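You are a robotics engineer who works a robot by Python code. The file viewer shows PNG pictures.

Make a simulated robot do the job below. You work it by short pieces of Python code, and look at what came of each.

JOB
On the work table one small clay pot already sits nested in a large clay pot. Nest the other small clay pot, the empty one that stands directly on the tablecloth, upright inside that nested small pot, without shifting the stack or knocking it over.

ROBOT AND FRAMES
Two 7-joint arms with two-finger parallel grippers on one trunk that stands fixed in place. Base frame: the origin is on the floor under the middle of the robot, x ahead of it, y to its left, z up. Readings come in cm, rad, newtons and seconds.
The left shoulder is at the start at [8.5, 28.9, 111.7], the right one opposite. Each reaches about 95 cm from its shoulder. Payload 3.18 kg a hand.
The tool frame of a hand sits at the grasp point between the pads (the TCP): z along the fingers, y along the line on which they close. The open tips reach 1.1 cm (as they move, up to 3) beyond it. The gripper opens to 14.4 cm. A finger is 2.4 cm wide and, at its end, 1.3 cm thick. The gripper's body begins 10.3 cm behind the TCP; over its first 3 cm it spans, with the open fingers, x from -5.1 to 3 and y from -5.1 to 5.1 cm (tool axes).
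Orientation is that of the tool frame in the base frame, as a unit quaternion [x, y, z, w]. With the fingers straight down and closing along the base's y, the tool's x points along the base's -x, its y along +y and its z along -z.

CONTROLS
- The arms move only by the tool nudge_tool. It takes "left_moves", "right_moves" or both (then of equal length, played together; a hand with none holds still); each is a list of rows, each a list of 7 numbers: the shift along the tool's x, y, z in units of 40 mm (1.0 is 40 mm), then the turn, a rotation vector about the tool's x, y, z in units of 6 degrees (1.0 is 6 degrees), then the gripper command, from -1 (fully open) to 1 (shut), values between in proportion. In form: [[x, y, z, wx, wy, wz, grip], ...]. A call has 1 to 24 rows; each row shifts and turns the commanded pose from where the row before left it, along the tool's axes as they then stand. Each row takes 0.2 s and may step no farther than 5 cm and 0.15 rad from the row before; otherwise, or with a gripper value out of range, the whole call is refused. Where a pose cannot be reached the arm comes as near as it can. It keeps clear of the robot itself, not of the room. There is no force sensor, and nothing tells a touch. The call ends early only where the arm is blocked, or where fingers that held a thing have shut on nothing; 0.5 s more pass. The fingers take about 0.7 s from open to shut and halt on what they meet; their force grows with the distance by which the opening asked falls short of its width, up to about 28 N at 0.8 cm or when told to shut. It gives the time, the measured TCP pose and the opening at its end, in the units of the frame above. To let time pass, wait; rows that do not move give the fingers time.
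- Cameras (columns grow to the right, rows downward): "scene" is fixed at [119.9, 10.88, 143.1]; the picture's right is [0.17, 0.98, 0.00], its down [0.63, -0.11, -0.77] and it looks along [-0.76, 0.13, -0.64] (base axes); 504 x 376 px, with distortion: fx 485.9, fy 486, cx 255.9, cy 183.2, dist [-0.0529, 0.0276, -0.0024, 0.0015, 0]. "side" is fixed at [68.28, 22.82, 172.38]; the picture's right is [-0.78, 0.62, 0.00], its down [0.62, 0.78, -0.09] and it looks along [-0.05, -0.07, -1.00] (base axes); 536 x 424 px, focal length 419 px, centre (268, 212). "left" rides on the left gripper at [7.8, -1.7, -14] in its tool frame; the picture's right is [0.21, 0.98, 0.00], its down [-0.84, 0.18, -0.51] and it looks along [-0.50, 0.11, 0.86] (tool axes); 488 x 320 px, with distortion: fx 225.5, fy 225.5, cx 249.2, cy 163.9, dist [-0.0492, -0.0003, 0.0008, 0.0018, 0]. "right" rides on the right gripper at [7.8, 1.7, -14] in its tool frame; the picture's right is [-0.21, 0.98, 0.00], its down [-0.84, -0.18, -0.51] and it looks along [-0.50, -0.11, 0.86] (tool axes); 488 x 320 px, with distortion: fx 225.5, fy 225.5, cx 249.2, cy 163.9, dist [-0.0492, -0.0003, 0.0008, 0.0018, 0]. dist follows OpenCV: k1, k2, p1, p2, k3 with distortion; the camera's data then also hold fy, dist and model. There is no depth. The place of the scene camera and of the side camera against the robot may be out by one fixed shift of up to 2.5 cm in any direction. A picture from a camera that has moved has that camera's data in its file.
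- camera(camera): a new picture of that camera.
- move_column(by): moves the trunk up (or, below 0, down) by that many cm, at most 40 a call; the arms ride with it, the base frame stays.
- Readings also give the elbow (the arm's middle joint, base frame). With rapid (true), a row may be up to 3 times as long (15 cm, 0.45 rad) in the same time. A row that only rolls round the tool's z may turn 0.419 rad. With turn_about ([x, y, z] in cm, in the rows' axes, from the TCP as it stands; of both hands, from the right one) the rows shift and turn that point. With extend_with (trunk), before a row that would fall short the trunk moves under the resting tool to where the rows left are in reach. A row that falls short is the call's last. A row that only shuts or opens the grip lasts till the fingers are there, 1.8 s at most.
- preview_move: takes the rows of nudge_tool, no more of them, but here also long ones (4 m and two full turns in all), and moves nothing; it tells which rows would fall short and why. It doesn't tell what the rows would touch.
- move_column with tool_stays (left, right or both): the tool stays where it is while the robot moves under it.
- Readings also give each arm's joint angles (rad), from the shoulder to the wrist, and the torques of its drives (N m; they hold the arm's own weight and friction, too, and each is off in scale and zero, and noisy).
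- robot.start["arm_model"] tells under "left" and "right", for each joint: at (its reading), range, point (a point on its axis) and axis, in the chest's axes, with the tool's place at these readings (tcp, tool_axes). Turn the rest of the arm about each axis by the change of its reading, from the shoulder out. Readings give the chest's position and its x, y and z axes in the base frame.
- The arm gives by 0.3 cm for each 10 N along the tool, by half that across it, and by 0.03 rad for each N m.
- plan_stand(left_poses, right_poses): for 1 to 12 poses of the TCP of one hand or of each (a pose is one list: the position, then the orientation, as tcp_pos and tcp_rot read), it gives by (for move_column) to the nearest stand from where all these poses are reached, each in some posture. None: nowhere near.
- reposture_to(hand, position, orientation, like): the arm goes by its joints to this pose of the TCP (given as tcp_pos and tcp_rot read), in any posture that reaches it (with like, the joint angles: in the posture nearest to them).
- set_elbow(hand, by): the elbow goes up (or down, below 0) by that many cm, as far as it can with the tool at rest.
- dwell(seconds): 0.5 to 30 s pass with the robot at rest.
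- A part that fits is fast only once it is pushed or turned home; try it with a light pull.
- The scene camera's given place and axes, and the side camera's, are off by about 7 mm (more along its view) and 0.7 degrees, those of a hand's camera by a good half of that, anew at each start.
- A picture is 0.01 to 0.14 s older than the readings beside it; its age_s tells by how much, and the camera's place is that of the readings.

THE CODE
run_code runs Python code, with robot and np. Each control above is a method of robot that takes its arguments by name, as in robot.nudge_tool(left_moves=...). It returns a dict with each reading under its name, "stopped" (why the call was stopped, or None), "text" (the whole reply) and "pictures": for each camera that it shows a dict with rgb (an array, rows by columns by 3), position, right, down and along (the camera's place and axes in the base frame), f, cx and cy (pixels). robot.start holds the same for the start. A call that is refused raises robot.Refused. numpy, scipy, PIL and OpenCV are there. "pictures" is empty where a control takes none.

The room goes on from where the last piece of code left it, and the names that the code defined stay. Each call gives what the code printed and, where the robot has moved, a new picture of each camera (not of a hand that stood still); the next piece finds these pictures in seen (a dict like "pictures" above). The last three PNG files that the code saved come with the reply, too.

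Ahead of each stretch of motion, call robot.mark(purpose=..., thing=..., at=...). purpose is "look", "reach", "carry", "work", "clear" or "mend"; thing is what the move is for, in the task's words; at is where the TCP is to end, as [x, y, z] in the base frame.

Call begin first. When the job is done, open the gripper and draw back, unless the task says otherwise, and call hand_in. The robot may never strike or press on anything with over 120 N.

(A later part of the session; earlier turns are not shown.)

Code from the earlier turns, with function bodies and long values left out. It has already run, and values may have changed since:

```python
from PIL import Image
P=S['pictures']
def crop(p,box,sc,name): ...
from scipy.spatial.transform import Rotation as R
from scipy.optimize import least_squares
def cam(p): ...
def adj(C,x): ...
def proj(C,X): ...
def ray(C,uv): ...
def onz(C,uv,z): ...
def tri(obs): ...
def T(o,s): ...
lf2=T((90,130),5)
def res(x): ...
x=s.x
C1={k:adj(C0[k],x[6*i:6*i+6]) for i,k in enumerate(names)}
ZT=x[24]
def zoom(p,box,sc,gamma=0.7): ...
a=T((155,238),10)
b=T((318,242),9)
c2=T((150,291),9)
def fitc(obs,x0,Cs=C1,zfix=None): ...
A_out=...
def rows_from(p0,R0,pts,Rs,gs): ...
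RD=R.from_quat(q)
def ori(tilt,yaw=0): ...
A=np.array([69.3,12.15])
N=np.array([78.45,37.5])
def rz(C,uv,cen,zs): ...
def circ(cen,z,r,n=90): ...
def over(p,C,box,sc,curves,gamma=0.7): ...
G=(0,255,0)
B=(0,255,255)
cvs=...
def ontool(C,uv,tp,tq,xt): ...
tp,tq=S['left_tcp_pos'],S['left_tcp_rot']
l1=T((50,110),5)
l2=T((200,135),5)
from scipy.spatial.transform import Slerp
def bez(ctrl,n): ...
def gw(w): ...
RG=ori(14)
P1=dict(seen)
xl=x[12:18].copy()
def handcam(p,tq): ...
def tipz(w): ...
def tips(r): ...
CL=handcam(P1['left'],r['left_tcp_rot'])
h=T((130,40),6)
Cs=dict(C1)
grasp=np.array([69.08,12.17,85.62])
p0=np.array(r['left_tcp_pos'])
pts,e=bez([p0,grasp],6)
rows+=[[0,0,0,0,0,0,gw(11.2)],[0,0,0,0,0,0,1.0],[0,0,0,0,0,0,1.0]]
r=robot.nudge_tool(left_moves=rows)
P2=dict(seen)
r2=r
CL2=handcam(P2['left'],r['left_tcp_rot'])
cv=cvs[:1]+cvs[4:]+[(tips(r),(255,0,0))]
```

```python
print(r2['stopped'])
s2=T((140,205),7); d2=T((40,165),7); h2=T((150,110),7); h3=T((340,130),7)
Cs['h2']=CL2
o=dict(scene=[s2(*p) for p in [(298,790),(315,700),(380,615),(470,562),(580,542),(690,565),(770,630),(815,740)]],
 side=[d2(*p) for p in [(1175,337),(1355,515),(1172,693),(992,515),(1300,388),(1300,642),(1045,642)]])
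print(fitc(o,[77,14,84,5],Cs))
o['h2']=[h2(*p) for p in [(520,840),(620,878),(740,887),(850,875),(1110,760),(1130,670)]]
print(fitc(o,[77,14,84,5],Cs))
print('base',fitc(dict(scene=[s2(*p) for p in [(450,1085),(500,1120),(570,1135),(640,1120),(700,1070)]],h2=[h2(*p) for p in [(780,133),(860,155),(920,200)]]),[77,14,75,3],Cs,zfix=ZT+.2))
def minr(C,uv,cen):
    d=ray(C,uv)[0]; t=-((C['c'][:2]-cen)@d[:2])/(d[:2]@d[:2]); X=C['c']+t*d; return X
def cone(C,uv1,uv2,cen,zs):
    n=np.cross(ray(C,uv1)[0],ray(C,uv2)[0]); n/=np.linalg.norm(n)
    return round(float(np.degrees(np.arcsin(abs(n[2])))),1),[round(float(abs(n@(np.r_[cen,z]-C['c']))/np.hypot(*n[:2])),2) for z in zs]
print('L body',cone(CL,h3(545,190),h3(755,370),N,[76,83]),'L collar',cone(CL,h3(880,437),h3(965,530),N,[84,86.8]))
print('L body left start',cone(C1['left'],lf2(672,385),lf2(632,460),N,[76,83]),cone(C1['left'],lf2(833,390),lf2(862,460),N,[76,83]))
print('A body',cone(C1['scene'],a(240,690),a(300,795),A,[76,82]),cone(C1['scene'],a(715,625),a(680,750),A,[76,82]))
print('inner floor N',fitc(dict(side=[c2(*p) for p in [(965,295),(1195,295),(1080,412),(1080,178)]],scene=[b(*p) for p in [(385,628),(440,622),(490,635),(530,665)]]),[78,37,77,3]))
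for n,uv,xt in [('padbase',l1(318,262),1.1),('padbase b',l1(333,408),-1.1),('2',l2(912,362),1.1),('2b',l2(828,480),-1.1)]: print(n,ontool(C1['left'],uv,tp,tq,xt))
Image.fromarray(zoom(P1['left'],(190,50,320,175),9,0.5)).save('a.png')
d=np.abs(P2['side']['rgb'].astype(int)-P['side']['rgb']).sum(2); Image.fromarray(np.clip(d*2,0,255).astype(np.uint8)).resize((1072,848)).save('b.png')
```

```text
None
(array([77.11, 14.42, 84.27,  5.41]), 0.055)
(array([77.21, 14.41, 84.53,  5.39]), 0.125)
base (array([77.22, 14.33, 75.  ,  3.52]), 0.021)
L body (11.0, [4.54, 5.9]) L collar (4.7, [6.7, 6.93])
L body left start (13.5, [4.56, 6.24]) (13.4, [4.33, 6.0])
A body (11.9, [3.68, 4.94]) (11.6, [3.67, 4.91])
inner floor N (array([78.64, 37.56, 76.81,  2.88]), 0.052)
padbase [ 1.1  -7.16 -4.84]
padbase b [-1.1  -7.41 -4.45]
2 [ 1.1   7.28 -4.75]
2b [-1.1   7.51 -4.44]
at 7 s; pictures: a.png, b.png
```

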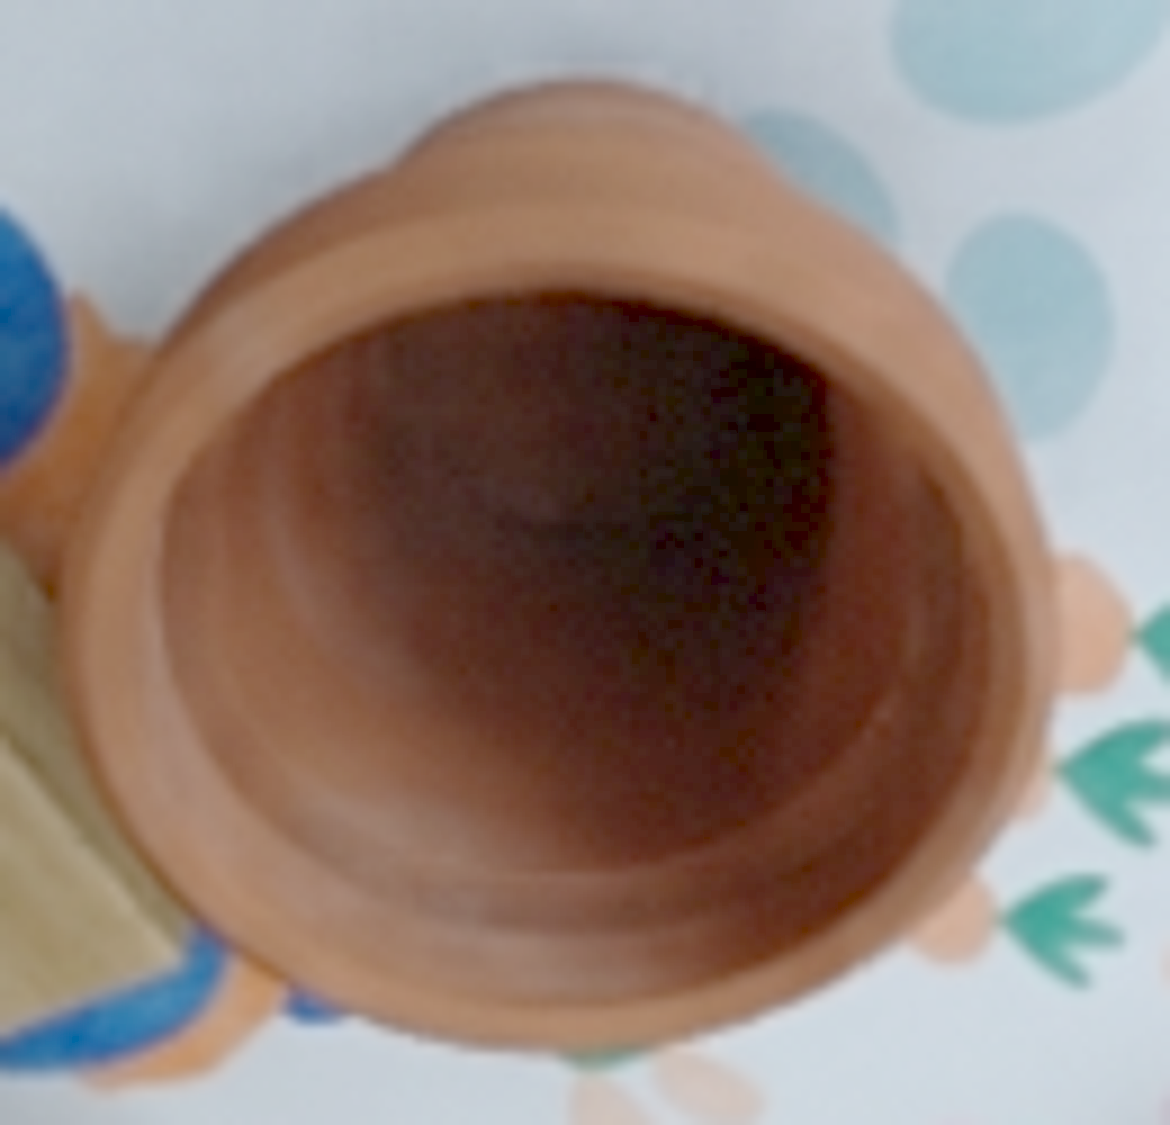

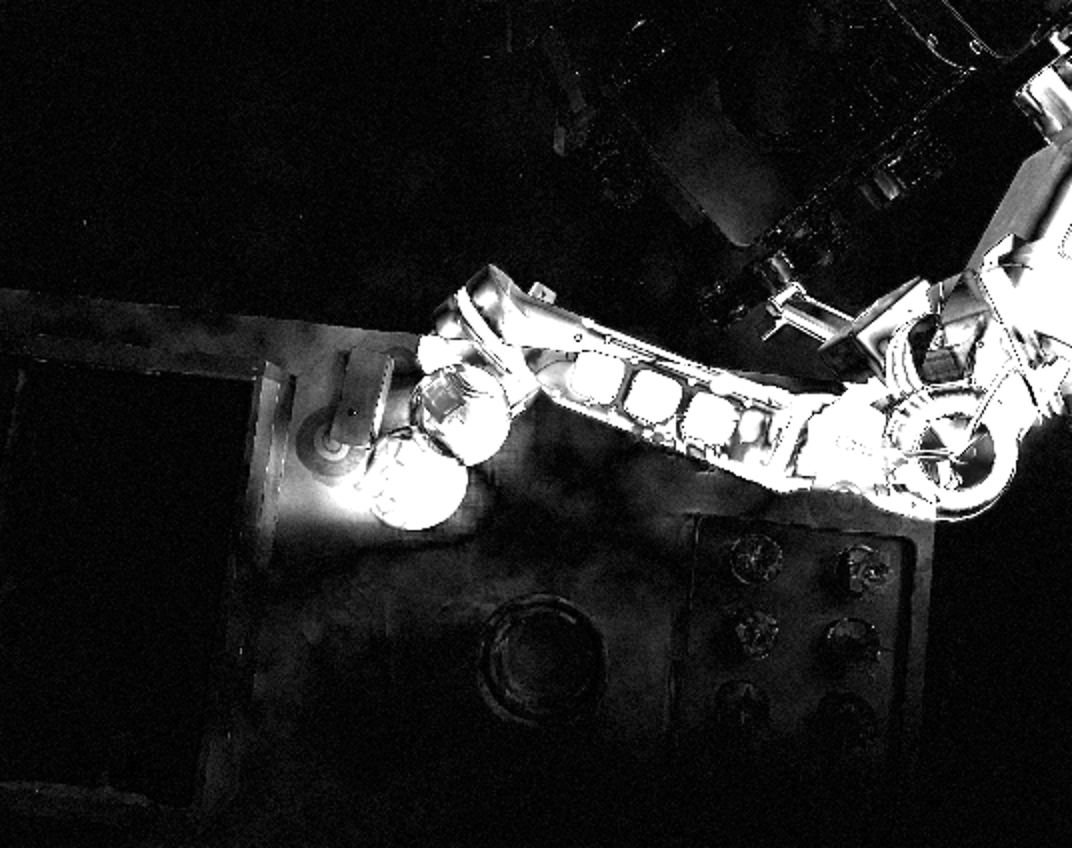

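```python
A2=np.array([77.25,14.4]); az=np.radians(210); u=np.array([np.cos(az),np.sin(az),0])
ax=np.cross([0,0,-1.],-u)
RP=R.from_rotvec(ax*np.radians(7))*R.from_euler('z',-60,degrees=True)*RD
zp=RP.apply([0,0,1]); print(RP.as_matrix().round(3))
g2=np.r_[A2,85.28]+5.07*u; pre2=g2-3.6*zp
p0=np.array(r['left_tcp_pos']); R0=R.from_quat(r['left_tcp_rot'])
off=g2-np.r_[A2,0]
far=[pre2,g2,g2+[0,2,14.5],np.r_[N,14.5]+off,np.r_[N,4]+off]
print(robot.preview_move(left_moves=rows_from(p0,R0,far,[RP]*5,[1]*5))['text'])
pts,e=bez([p0,p0+[-0.5,0,5.0],pre2-2.5*zp,pre2],12)
sl=Slerp([0,1],R.concatenate([R0,RP]))
fr=[0,0.03,0.10,0.21,0.33,0.46,0.59,0.72,0.84,0.93,0.98,1]
ws=[0,0,0,0,0,1.5,2.8,3.8,3.8,3.8,3.8,3.8]
print(np.round(pts,1))
rows=rows_from(p0,R0,pts,[sl(v) for v in fr],[gw(w) for w in ws])
pv=robot.preview_move(left_moves=rows); print(pv['text'], np.round([np.radians(6)*np.linalg.norm(k[3:6]) for k in rows],3))
if 'every row' in pv['text']:
    robot.mark(purpose='mend',thing='the empty small clay pot, which slid out of the first grip',at=[float(v) for v in pre2])
    r=robot.nudge_tool(left_moves=rows); print(r['text'],pre2,RP.as_quat())
```

```text
[[-0.5    0.86   0.106]
 [ 0.866  0.496  0.061]
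 [-0.     0.122 -0.993]]
every row is in reach
[[69.2 12.2 85.8]
 [69.2 12.2 86.2]
 [69.2 12.2 86.8]
 [69.2 12.2 87.6]
 [69.4 12.1 88.5]
 [69.8 12.  89.4]
 [70.5 11.9 90. ]
 [71.4 11.7 90.2]
 [72.1 11.6 89.9]
 [72.4 11.6 89.4]
 [72.5 11.6 89. ]
 [72.5 11.6 88.9]]
every row is in reach [0.    0.032 0.075 0.117 0.128 0.139 0.139 0.139 0.128 0.096 0.053 0.021]
time_s: 9.8
left_tcp_pos: [72.38, 11.64, 89.05]
left_tcp_rot: [0.499, 0.864, 0.053, 0.028]
left_width: 3.77
left_joint angles: [1.693, 0.187, -1.401, 1.026, 2.012, -2.04, 0.454]
left_joint torques: [28.43, -0.4, 6.33, 1.11, -0.33, 0.21, -0.33]
left_elbow: [44.62, 32.6, 110.42]
right_tcp_pos: [49.54, -3.56, 110.88]
right_tcp_rot: [0.0, 1.0, -0.001, 0.001]
right_width: 14.35
right_joint angles: [2.328, 0.26, -1.635, 1.574, -1.684, 2.037, -2.503]
right_joint torques: [21.91, 2.07, 9.38, -4.01, -0.03, -0.03, 0.16]
right_elbow: [38.54, -35.18, 131.39]
left joints allow a turn about the tool's z of: [3.491, -2.967]
trunk travel left (down, up): [-20.0, 16.9]
chest position: [6.69, 0.04, 111.98]
chest axes: [[0.9854, 0.0, -0.1703], [0.0, 1.0, 0.0], [0.1703, 0.0, 0.9854]] [72.47930019 11.64563518 88.85316615] [0.4990674  0.86441009 0.05286959 0.03052427]
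at 10 s; pictures: scene, left, side
```

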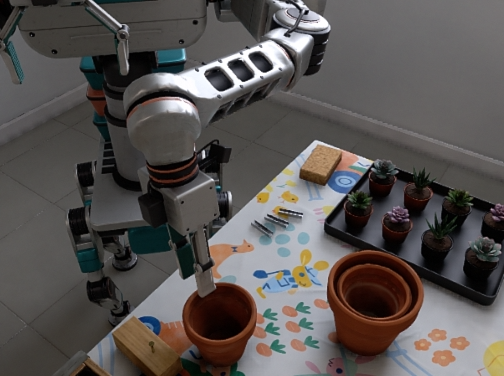

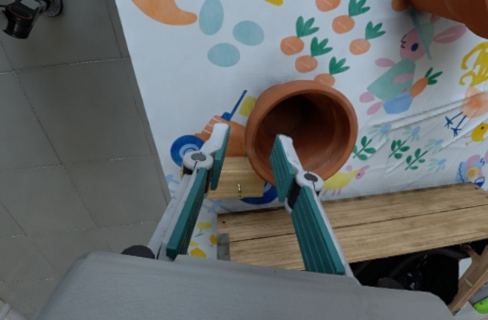

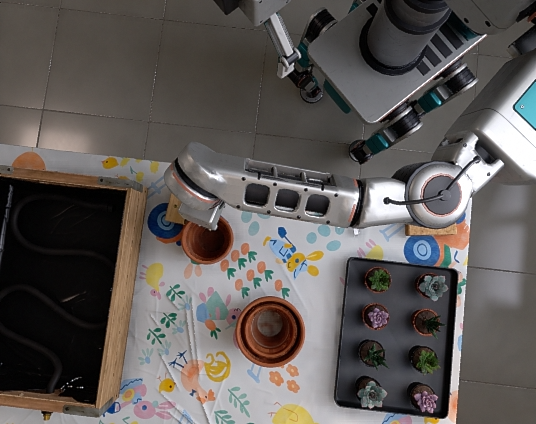

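```python
P3=dict(seen); r3=r
CL3=handcam(P3['left'],r['left_tcp_rot'])
cv=[(circ(A2,84.3,5.39),G),(circ(A2,84.3,4.61),G),(circ(A2,75.2,3.5),B),(tips(r),(255,0,0))]
Image.fromarray(over(P3['left'],CL3,(190,65,380,215),7,cv)).save('a.png')
Image.fromarray(over(P3['scene'],C1['scene'],(150,225,280,376),7,cv)).save('b.png')
```

```text
at 10 s; pictures: a.png, b.png
```

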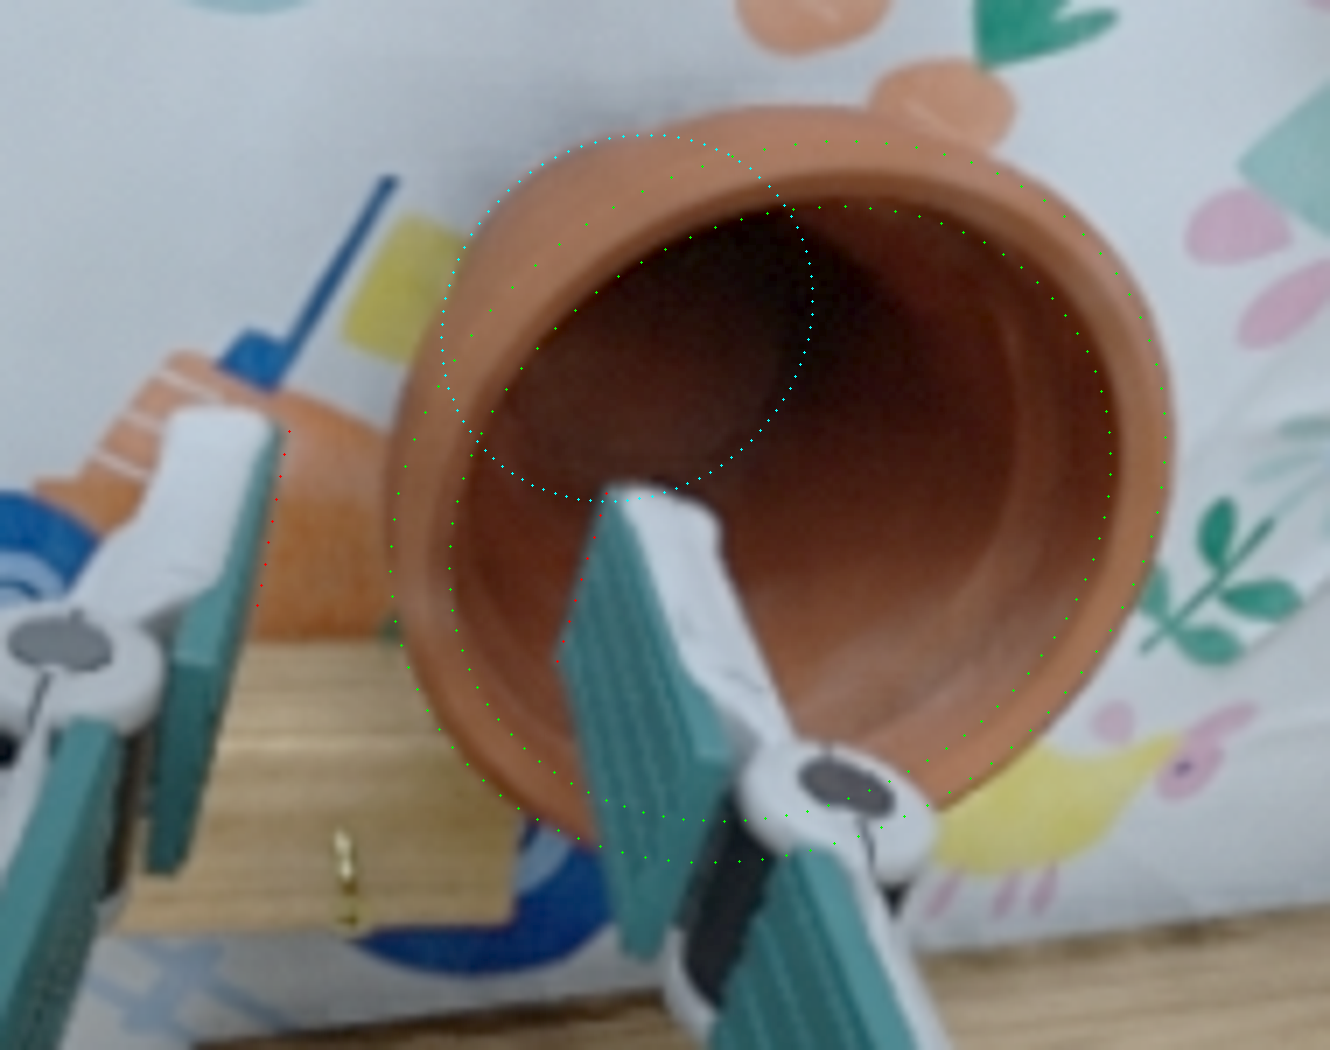

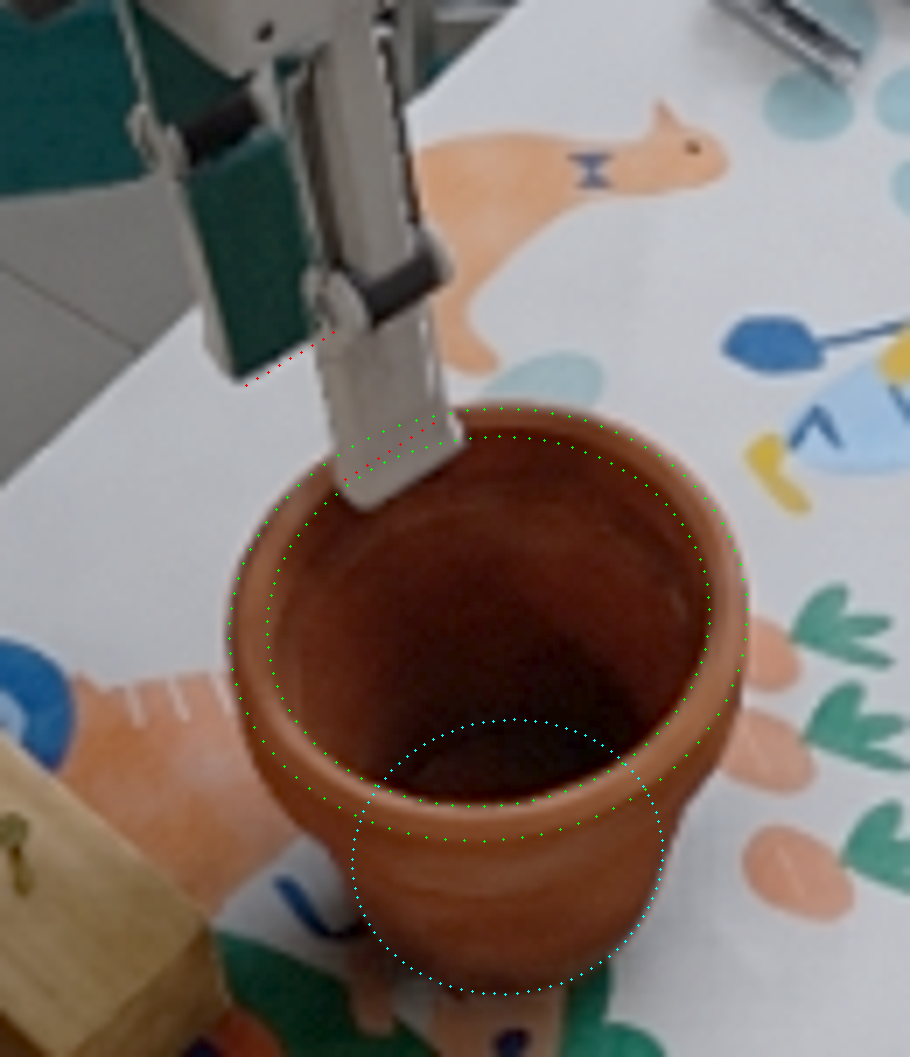

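```python
p0=np.array(r['left_tcp_pos']); R0=R.from_quat(r['left_tcp_rot'])
tgt=g2+[0,0,-0.05]
pts,e=bez([p0,tgt],5)
rows=rows_from(p0,R0,pts,[RP]*5,[gw(3.8)]*3+[gw(3.0),gw(2.2)])
rows+=[[0,0,0,0,0,0,gw(1.4)],[0,0,0,0,0,0,1.0]]
robot.mark(purpose='reach',thing='the wall of the empty small clay pot',at=[float(v) for v in tgt])
r=robot.nudge_tool(left_moves=rows); print(r['stopped'],r['text'],tgt)
```

```text
None time_s: 12.0
left_tcp_pos: [72.86, 11.79, 85.08]
left_tcp_rot: [0.499, 0.865, 0.05, 0.028]
left_width: 1.04
left_joint angles: [1.634, 0.178, -1.4, 0.997, 1.932, -1.97, 0.398]
left_joint torques: [29.79, 0.1, 5.91, 1.15, -0.66, -0.16, -0.31]
left_elbow: [45.01, 32.19, 108.21]
right_tcp_pos: [49.54, -3.57, 110.88]
right_tcp_rot: [0.001, 1.0, -0.001, 0.001]
right_width: 14.35
right_joint angles: [2.328, 0.26, -1.635, 1.574, -1.684, 2.037, -2.503]
right_joint torques: [22.57, 0.97, 9.2, -4.01, -0.09, -0.03, 0.16]
right_elbow: [38.54, -35.18, 131.39]
left joints allow a turn about the tool's z of: [3.491, -2.967]
trunk travel left (down, up): [-20.0, 16.9]
chest position: [6.68, 0.04, 111.98]
chest axes: [[0.9854, 0.0, -0.1702], [0.0, 1.0, 0.0], [0.1702, 0.0, 0.9854]] [72.8592512 11.865     85.23     ]
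at 12 s; pictures: scene, left, side
```

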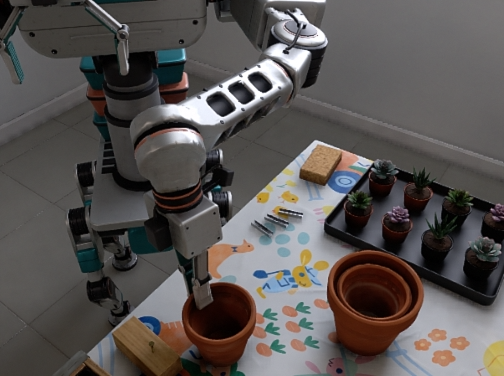

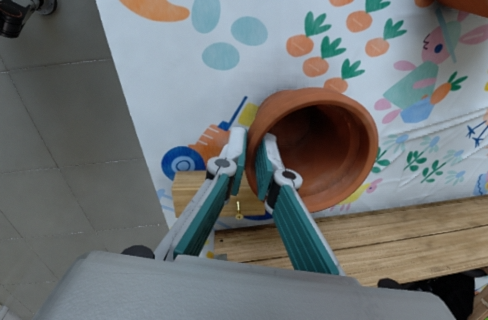

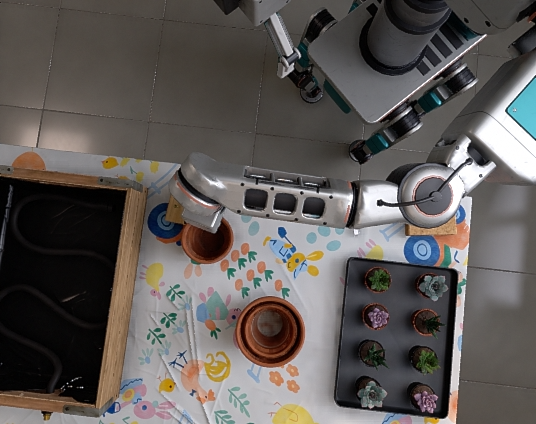

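```python
P4=dict(seen); r4=r
CL4=handcam(P4['left'],r['left_tcp_rot'])
cv=[(circ(A2,84.3,5.39),G),(circ(A2,84.3,4.61),G),(circ(A2,75.2,3.5),B),(tips(r),(255,0,0))]
i1=over(P4['left'],CL4,(220,75,395,225),5,cv); j1=over(P4['scene'],C1['scene'],(165,245,275,376),6,cv)
p0=np.array(r['left_tcp_pos']); R0=R.from_quat(r['left_tcp_rot'])
pts,e=bez([p0,p0+[0,0,3]],5)
robot.mark(purpose='carry',thing='the empty small clay pot',at=[74.1,34.95,89.6])
r=robot.nudge_tool(left_moves=rows_from(p0,R0,pts,[R0]*5,[1]*5)); print(r['stopped'],r['text'][:330])
def carried(X,ra,rb):
    Ra=R.from_quat(ra['left_tcp_rot']); Rb=R.from_quat(rb['left_tcp_rot'])
    return (Rb*Ra.inv()).apply(X-np.array(ra['left_tcp_pos']))+np.array(rb['left_tcp_pos'])
P5={k:robot.camera(camera=k)['pictures'][k] for k in ('left','scene','side')}; r5=r
CL5=handcam(P5['left'],r['left_tcp_rot'])
cv2_=[(carried(X,r4,r5),c) for X,c in cv]
Image.fromarray(np.hstack([i1,over(P5['left'],CL5,(220,75,395,225),5,cv2_)])).save('a.png')
Image.fromarray(np.hstack([j1,over(P5['scene'],C1['scene'],(165,245,275,376),6,cv2_)])).save('b.png')
```

```text
None time_s: 13.6
left_tcp_pos: [72.96, 11.86, 87.93]
left_tcp_rot: [0.498, 0.865, 0.052, 0.03]
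left_width: 1.02
left_joint angles: [1.677, 0.182, -1.391, 1.004, 1.983, -2.025, 0.428]
left_joint torques: [33.14, 0.38, 7.13, 2.41, -0.81, -0.06, -0.27]
left_elbow: [44.82, 32.46, 109.38]
right_tcp_pos: [49.56, -3.56, 110.89]
right_tcp_r
at 14 s; pictures: scene, left, side, a.png, b.png
```

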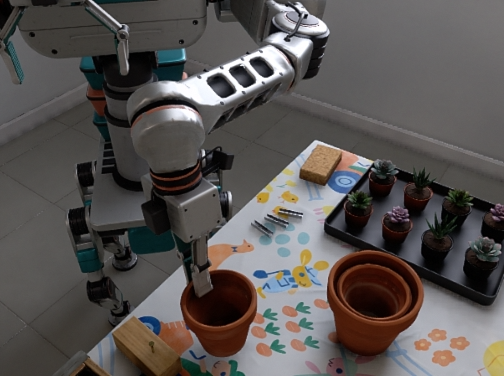

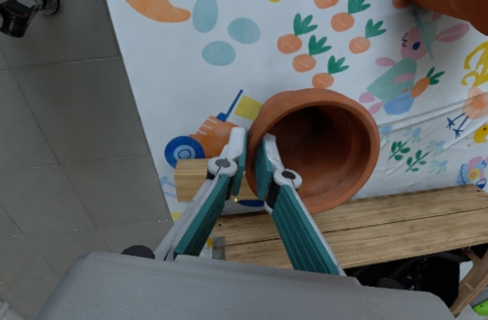

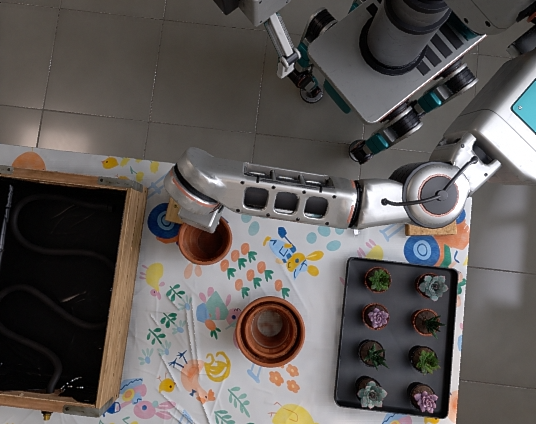

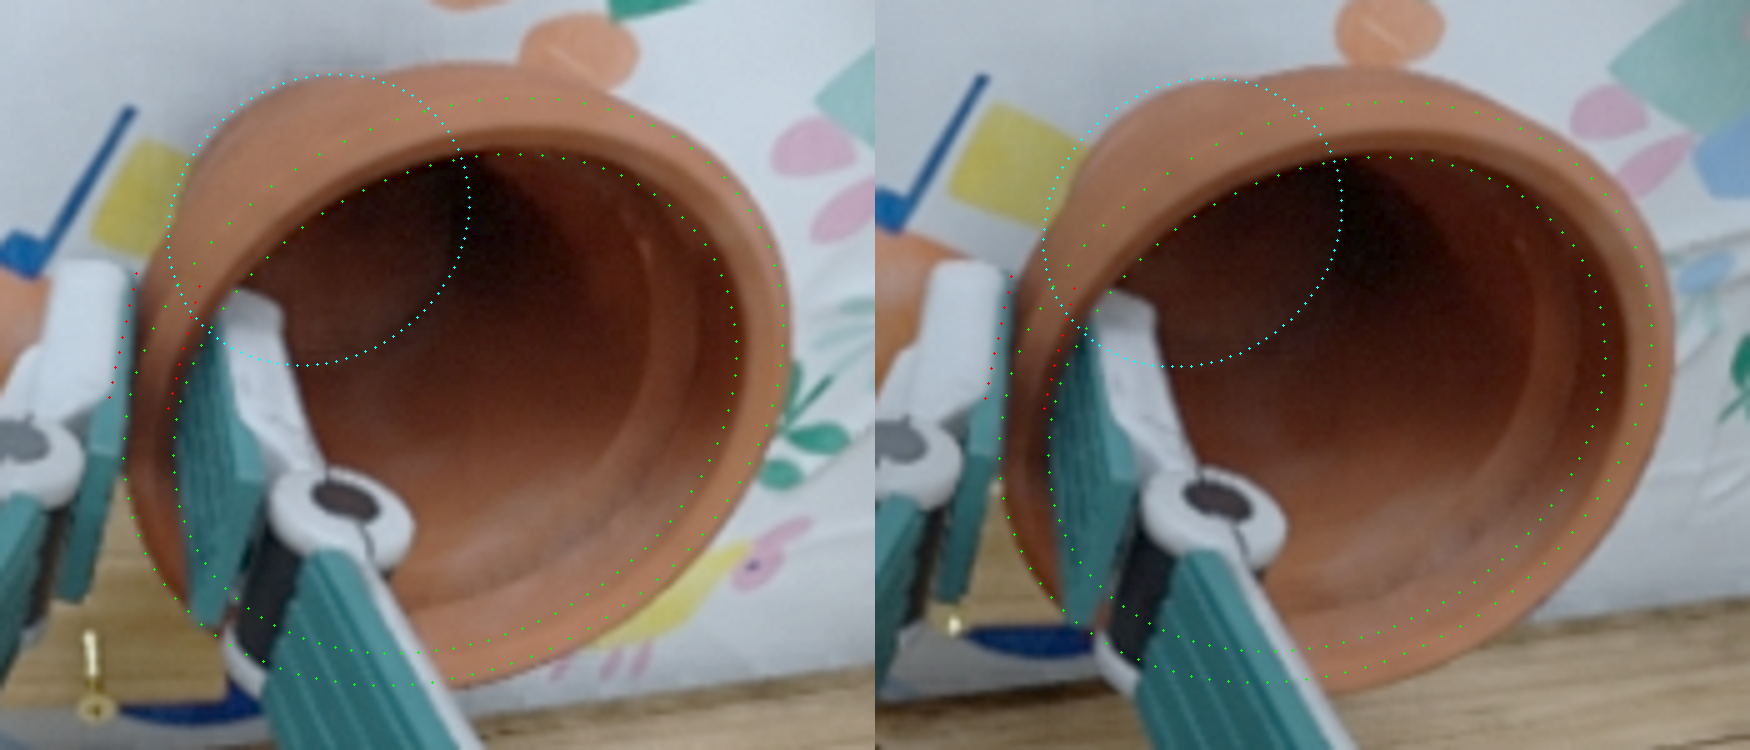

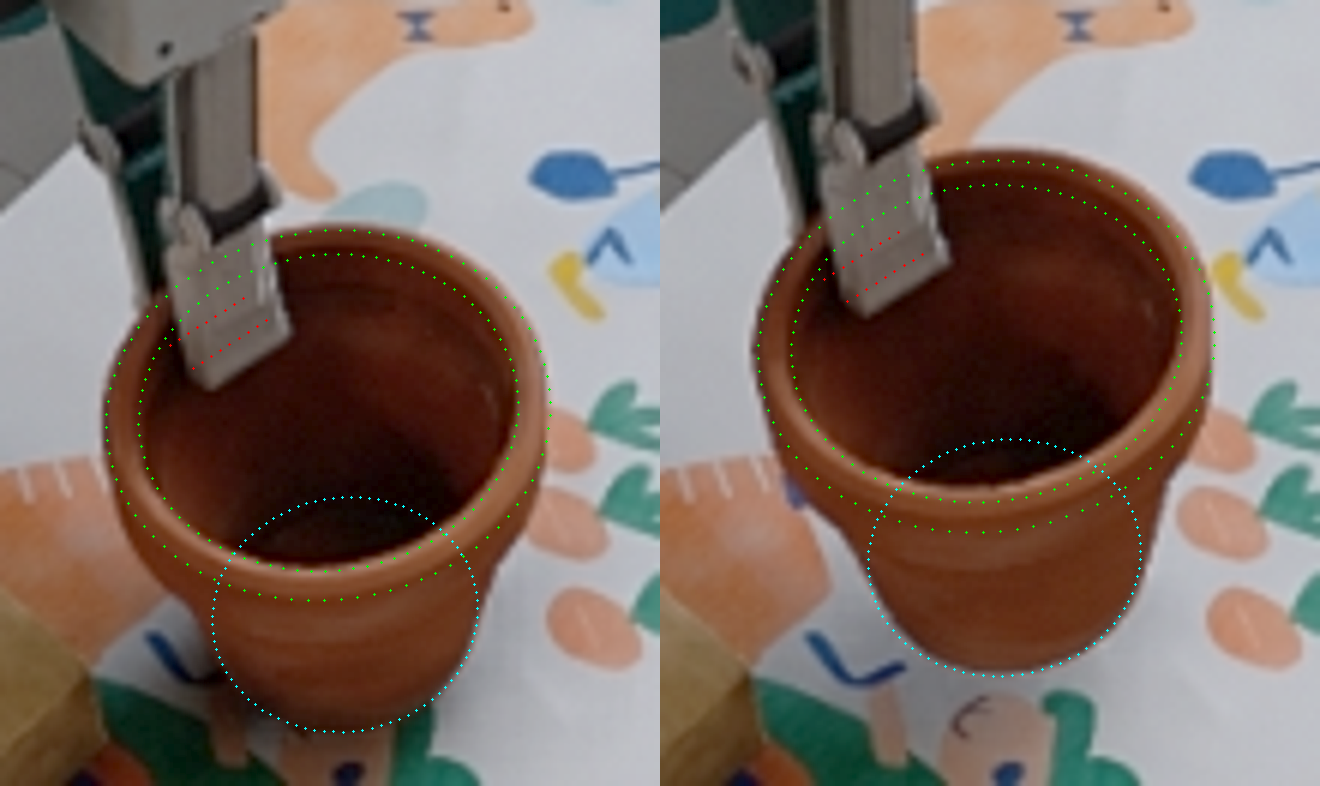

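```python
def potfit(obs,c0):
    def rr(x):
        Rp=R.from_rotvec([x[3],x[4],0]); o=[]
        for C,pts,kind in obs:
            c=Rp.inv().apply(C['c']-x[:3]); d=Rp.inv().apply(ray(C,np.array(pts)))
            Rr,zz,rad={'lip':(5.0,0,0.41),'base':(3.25,-8.95,0.25)}[kind]
            Q=circ([0,0],zz,Rr,2000)-c
            for dd in d: o.append(np.linalg.norm(np.cross(Q,dd),axis=1).min()-rad)
        return np.array(o)
    s=least_squares(rr,np.r_[c0,0,0],diff_step=None); 
    return np.round(s.x[:3],2),np.round(R.from_rotvec([*s.x[3:],0]).apply([0,0,1]),3),np.round(s.fun,2)
ha=T((220,75),5); hb=T((45,75),5); sa=T((165,245),6); sb=T((55,245),6)
print(potfit([(CL4,[ha(*p) for p in [(700,145),(765,225),(792,330),(770,445),(700,555),(600,638),(480,683),(125,470)]],'lip'),
 (C1['scene'],[sa(*p) for p in [(103,425),(120,345),(290,226),(350,221),(440,243),(510,298),(547,390),(320,567),(220,545),(440,530)]],'lip'),
 (C1['scene'],[sa(*p) for p in [(250,700),(340,733),(430,702)]],'base'),(CL4,[ha(*p) for p in [(195,150),(250,98),(330,72)]],'base')],[77.25,14.4,84.2]))
f5=potfit([(CL5,[hb(*p) for p in [(1580,145),(1645,225),(1673,330),(1652,445),(1582,558),(1480,642),(1360,688),(1000,470)]],'lip'),
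 (C1['scene'],[sb(*p) for p in [(753,345),(772,268),(950,151),(1010,148),(1100,168),(1170,220),(1210,310),(980,486),(880,465),(1100,452)]],'lip'),
 (C1['scene'],[sb(*p) for p in [(910,640),(1000,671),(1095,642)]],'base'),(CL5,[hb(*p) for p in [(1085,150),(1135,102),(1215,76)]],'base')],[77.35,14.45,87.3]); print(f5)
```

```text
(array([77.24, 14.37, 84.37]), array([ 0.002, -0.008,  1.   ]), array([ 0.1 ,  0.03,  0.01,  0.  ,  0.01,  0.05, -0.01, -0.05,  0.04,
        0.08,  0.06,  0.08,  0.05, -0.02, -0.06, -0.02, -0.03, -0.  ,
        0.1 ,  0.12,  0.08,  0.07,  0.05,  0.05]))
(array([77.28, 14.49, 87.47]), array([-0.023, -0.017,  1.   ]), array([ 0.16,  0.09,  0.05,  0.01,  0.  ,  0.02, -0.01, -0.05,  0.09,
        0.12,  0.04,  0.01, -0.02, -0.1 , -0.11,  0.  ,  0.04, -0.03,
        0.08,  0.05,  0.06,  0.01,  0.06,  0.09]))
at 14 s; pictures: none, as the robot has not moved
```

```python
N2=np.array([78.55,37.5])
p0=np.array(r['left_tcp_pos']); R0=R.from_quat(r['left_tcp_rot'])
Rl=R.from_rotvec(np.cross(f5[1],[0,0,1.])); RC=Rl*R0
offp=Rl.apply(f5[0]-p0); print(offp)
above=np.r_[N2-offp[:2],98.4]
pts,e=bez([p0,p0+[0,0,12],[73.2,16,103.5],np.r_[above[:2],102.5],above],20)
for p in pts: print(np.round(p,1),'gap xy',round(np.hypot(*(p[:2]+offp[:2]-N2))-7-4.0,1),'gap z',round(p[2]-9.9-87.3,1))
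sl=Slerp([0,1],R.concatenate([R0,RC]))
rows=rows_from(p0,R0,pts,[sl(min(1,v)) for v in e],[1]*20)
pv=robot.preview_move(left_moves=rows); print(pv['text'])
ok=all(np.hypot(*(p[:2]+offp[:2]-N2))>13 or p[2]>98.3 for p in pts)
if ok and 'every row' in pv['text']:
    robot.mark(purpose='carry',thing='the empty small clay pot',at=[float(above[0]),float(above[1]),90.2])
    r=robot.nudge_tool(left_moves=rows); print(r['stopped'],r['text'][:330],above)
```

```text
[ 4.30776475  2.62095655 -0.60386223]
[73.  11.9 88.1] gap xy 12.1 gap z -9.1
[73.  11.9 88.7] gap xy 12.0 gap z -8.5
[73.  11.9 89.7] gap xy 12.0 gap z -7.5
[73.  12.  91.1] gap xy 11.9 gap z -6.1
[73.  12.2 92.7] gap xy 11.7 gap z -4.5
[73.  12.7 94.6] gap xy 11.2 gap z -2.6
[73.1 13.7 96.6] gap xy 10.3 gap z -0.6
[73.1 15.2 98.4] gap xy 8.7 gap z 1.2
[73.3 17.2 99.9] gap xy 6.7 gap z 2.7
[ 73.4  19.6 100.8] gap xy 4.3 gap z 3.6
[ 73.5  22.1 101.3] gap xy 1.8 gap z 4.1
[ 73.7  24.6 101.6] gap xy -0.7 gap z 4.4
[ 73.8  27.  101.5] gap xy -3.1 gap z 4.3
[ 73.9  29.2 101.3] gap xy -5.3 gap z 4.1
[ 74.   31.1 100.9] gap xy -7.2 gap z 3.7
[ 74.1  32.7 100.4] gap xy -8.8 gap z 3.2
[74.2 33.9 99.8] gap xy -10.0 gap z 2.6
[74.2 34.6 99.2] gap xy -10.7 gap z 2.0
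[74.2 34.9 98.6] gap xy -11.0 gap z 1.4
[74.2 34.9 98.4] gap xy -11.0 gap z 1.2
every row is in reach
None time_s: 18.0
left_tcp_pos: [74.17, 34.89, 98.65]
left_tcp_rot: [0.498, 0.866, 0.043, 0.026]
left_width: 1.02
left_joint angles: [1.799, 0.529, -1.285, 0.981, 2.166, -2.262, 0.19]
left_joint torques: [32.24, -0.31, 7.29, 2.25, -0.65, 0.05, -0.32]
left_elbow: [41.58, 44.5, 114.35]
right_tcp_pos: [49.59, -3.55, 110.86]
right_tcp_ro [74.24223525 34.87904345 98.4       ]
at 18 s; pictures: scene, left, side
```

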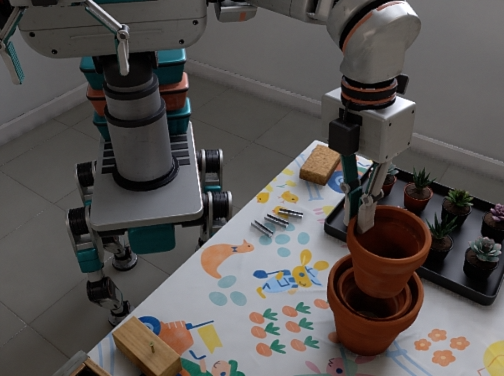

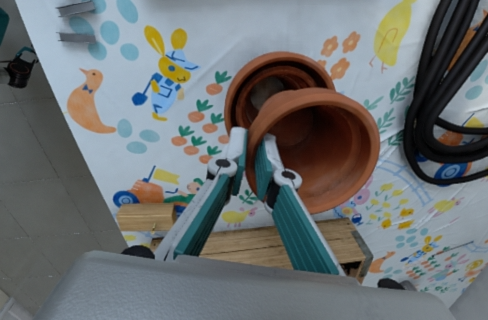

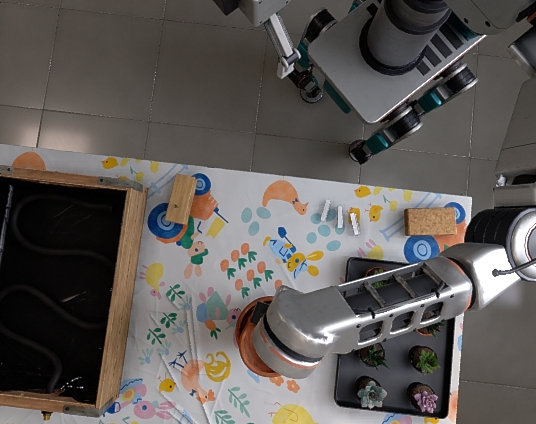

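```python
P6=dict(seen); r6=r
CL6=handcam(P6['left'],r['left_tcp_rot'])
def heldc(r):
    return [(carried(Rl.inv().apply(circ([0,0],z,rad))+f5[0],r5,r),(255,255,0)) for z,rad in [(0,5.41),(0,4.59),(-9.05,3.5)]]
stack=[(circ(N2,86.9,6.99),G),(circ(N2,86.9,6.15),G),(circ(N2,85.55,5.42),B),(circ(N2,85.55,4.61),B),(circ(N2,75.2,4.38),G)]
cv=heldc(r)+stack+[(tips(r),(255,0,0))]
print(carried(f5[0],r5,r))
Image.fromarray(over(P6['left'],CL6,(210,40,395,225),7,cv)).save('a.png')
Image.fromarray(over(P6['scene'],C1['scene'],(315,175,445,365),7,cv)).save('b.png')
```

```text
[78.47958116 37.51780367 98.09048406]
at 18 s; pictures: a.png, b.png
```

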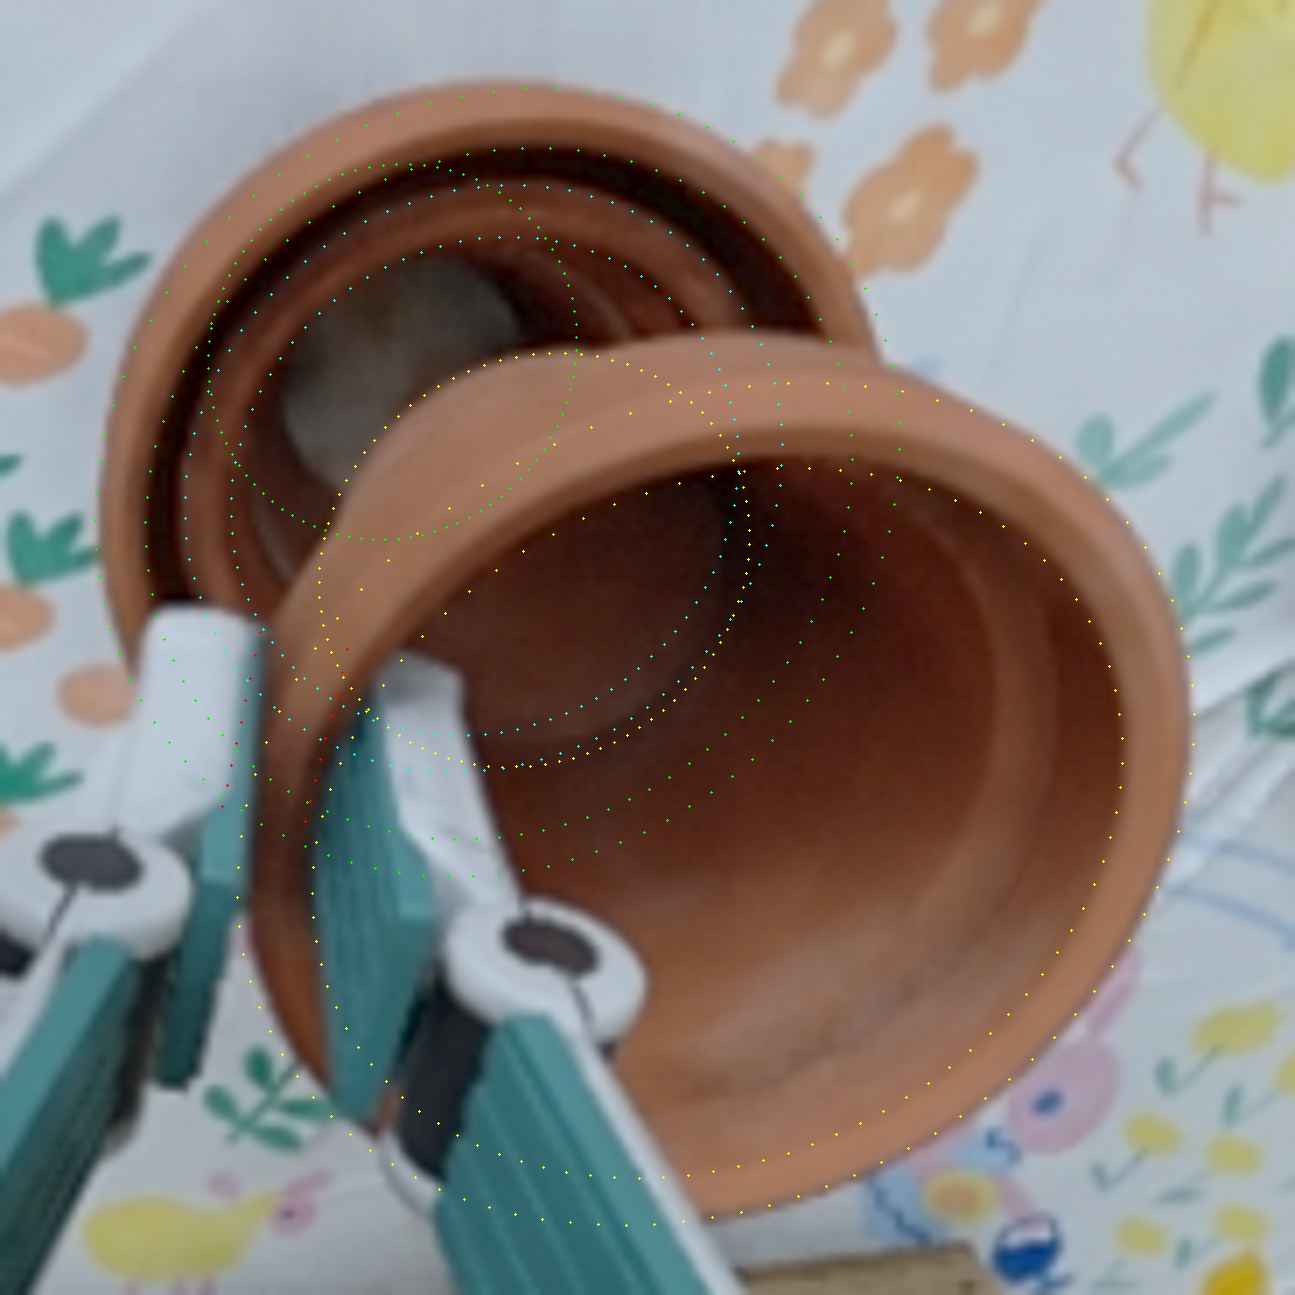

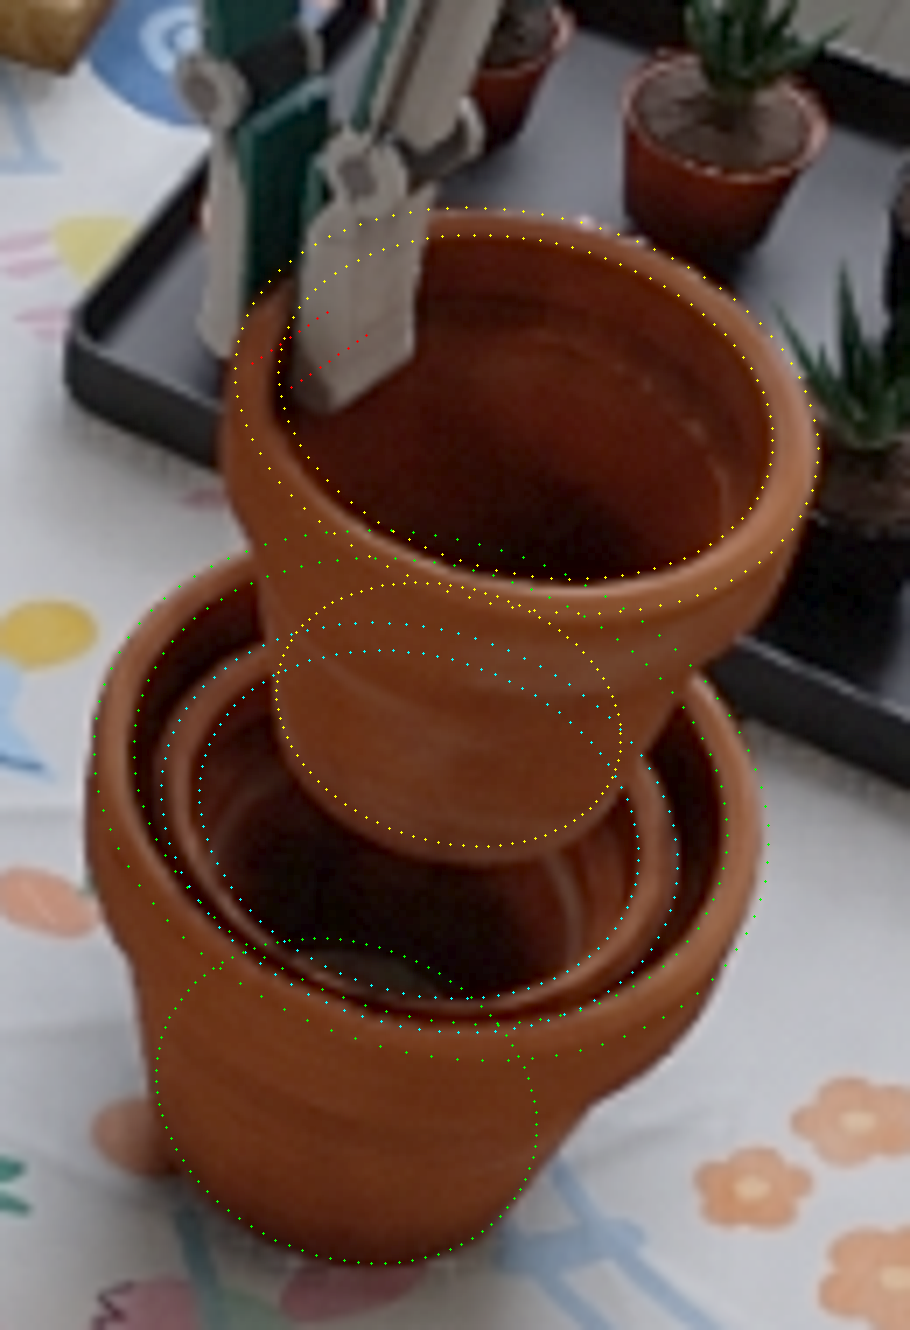

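```python
N2=np.array([78.5,37.5])
p0=np.array(r['left_tcp_pos']); R0=R.from_quat(r['left_tcp_rot'])
tgt=np.array([74.15,34.87,91.1])
pts,e=bez([p0,tgt],10)
robot.mark(purpose='carry',thing='the empty small clay pot, into the nested small pot',at=[74.15,34.87,90.1])
r=robot.nudge_tool(left_moves=rows_from(p0,R0,pts,[R0]*10,[1]*10)); print(r['stopped'],r['text'][:330])
P7={k:robot.camera(camera=k)['pictures'][k] for k in ('left','scene','side')}; r7=r
CL7=handcam(P7['left'],r['left_tcp_rot'])
stack=[(circ(N2,86.9,6.99),G),(circ(N2,86.9,6.15),G),(circ(N2,85.55,5.42),B),(circ(N2,75.2,4.38),G)]
cv=heldc(r)[:2]+stack+[(tips(r),(255,0,0))]
print(carried(f5[0],r5,r),tips(r)[[0,8]])
Image.fromarray(over(P7['left'],CL7,(195,50,395,225),7,cv)).save('a.png')
Image.fromarray(over(P7['scene'],C1['scene'],(312,210,442,365),8,cv)).save('b.png')
```

```text
None time_s: 20.4
left_tcp_pos: [74.28, 34.78, 91.06]
left_tcp_rot: [0.498, 0.866, 0.043, 0.026]
left_width: 1.02
left_joint angles: [1.665, 0.562, -1.265, 1.056, 2.025, -2.115, 0.133]
left_joint torques: [32.15, 0.95, 7.91, 3.04, -0.64, 0.11, -0.31]
left_elbow: [40.55, 45.73, 110.09]
right_tcp_pos: [49.59, -3.55, 110.86]
right_tcp_r
[78.58958116 37.40780367 90.50048406] [[74.66304386 33.6652314  88.25516127]
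 [73.50641732 35.65324281 88.25009453]]
at 20 s; pictures: scene, left, side, a.png, b.png
```

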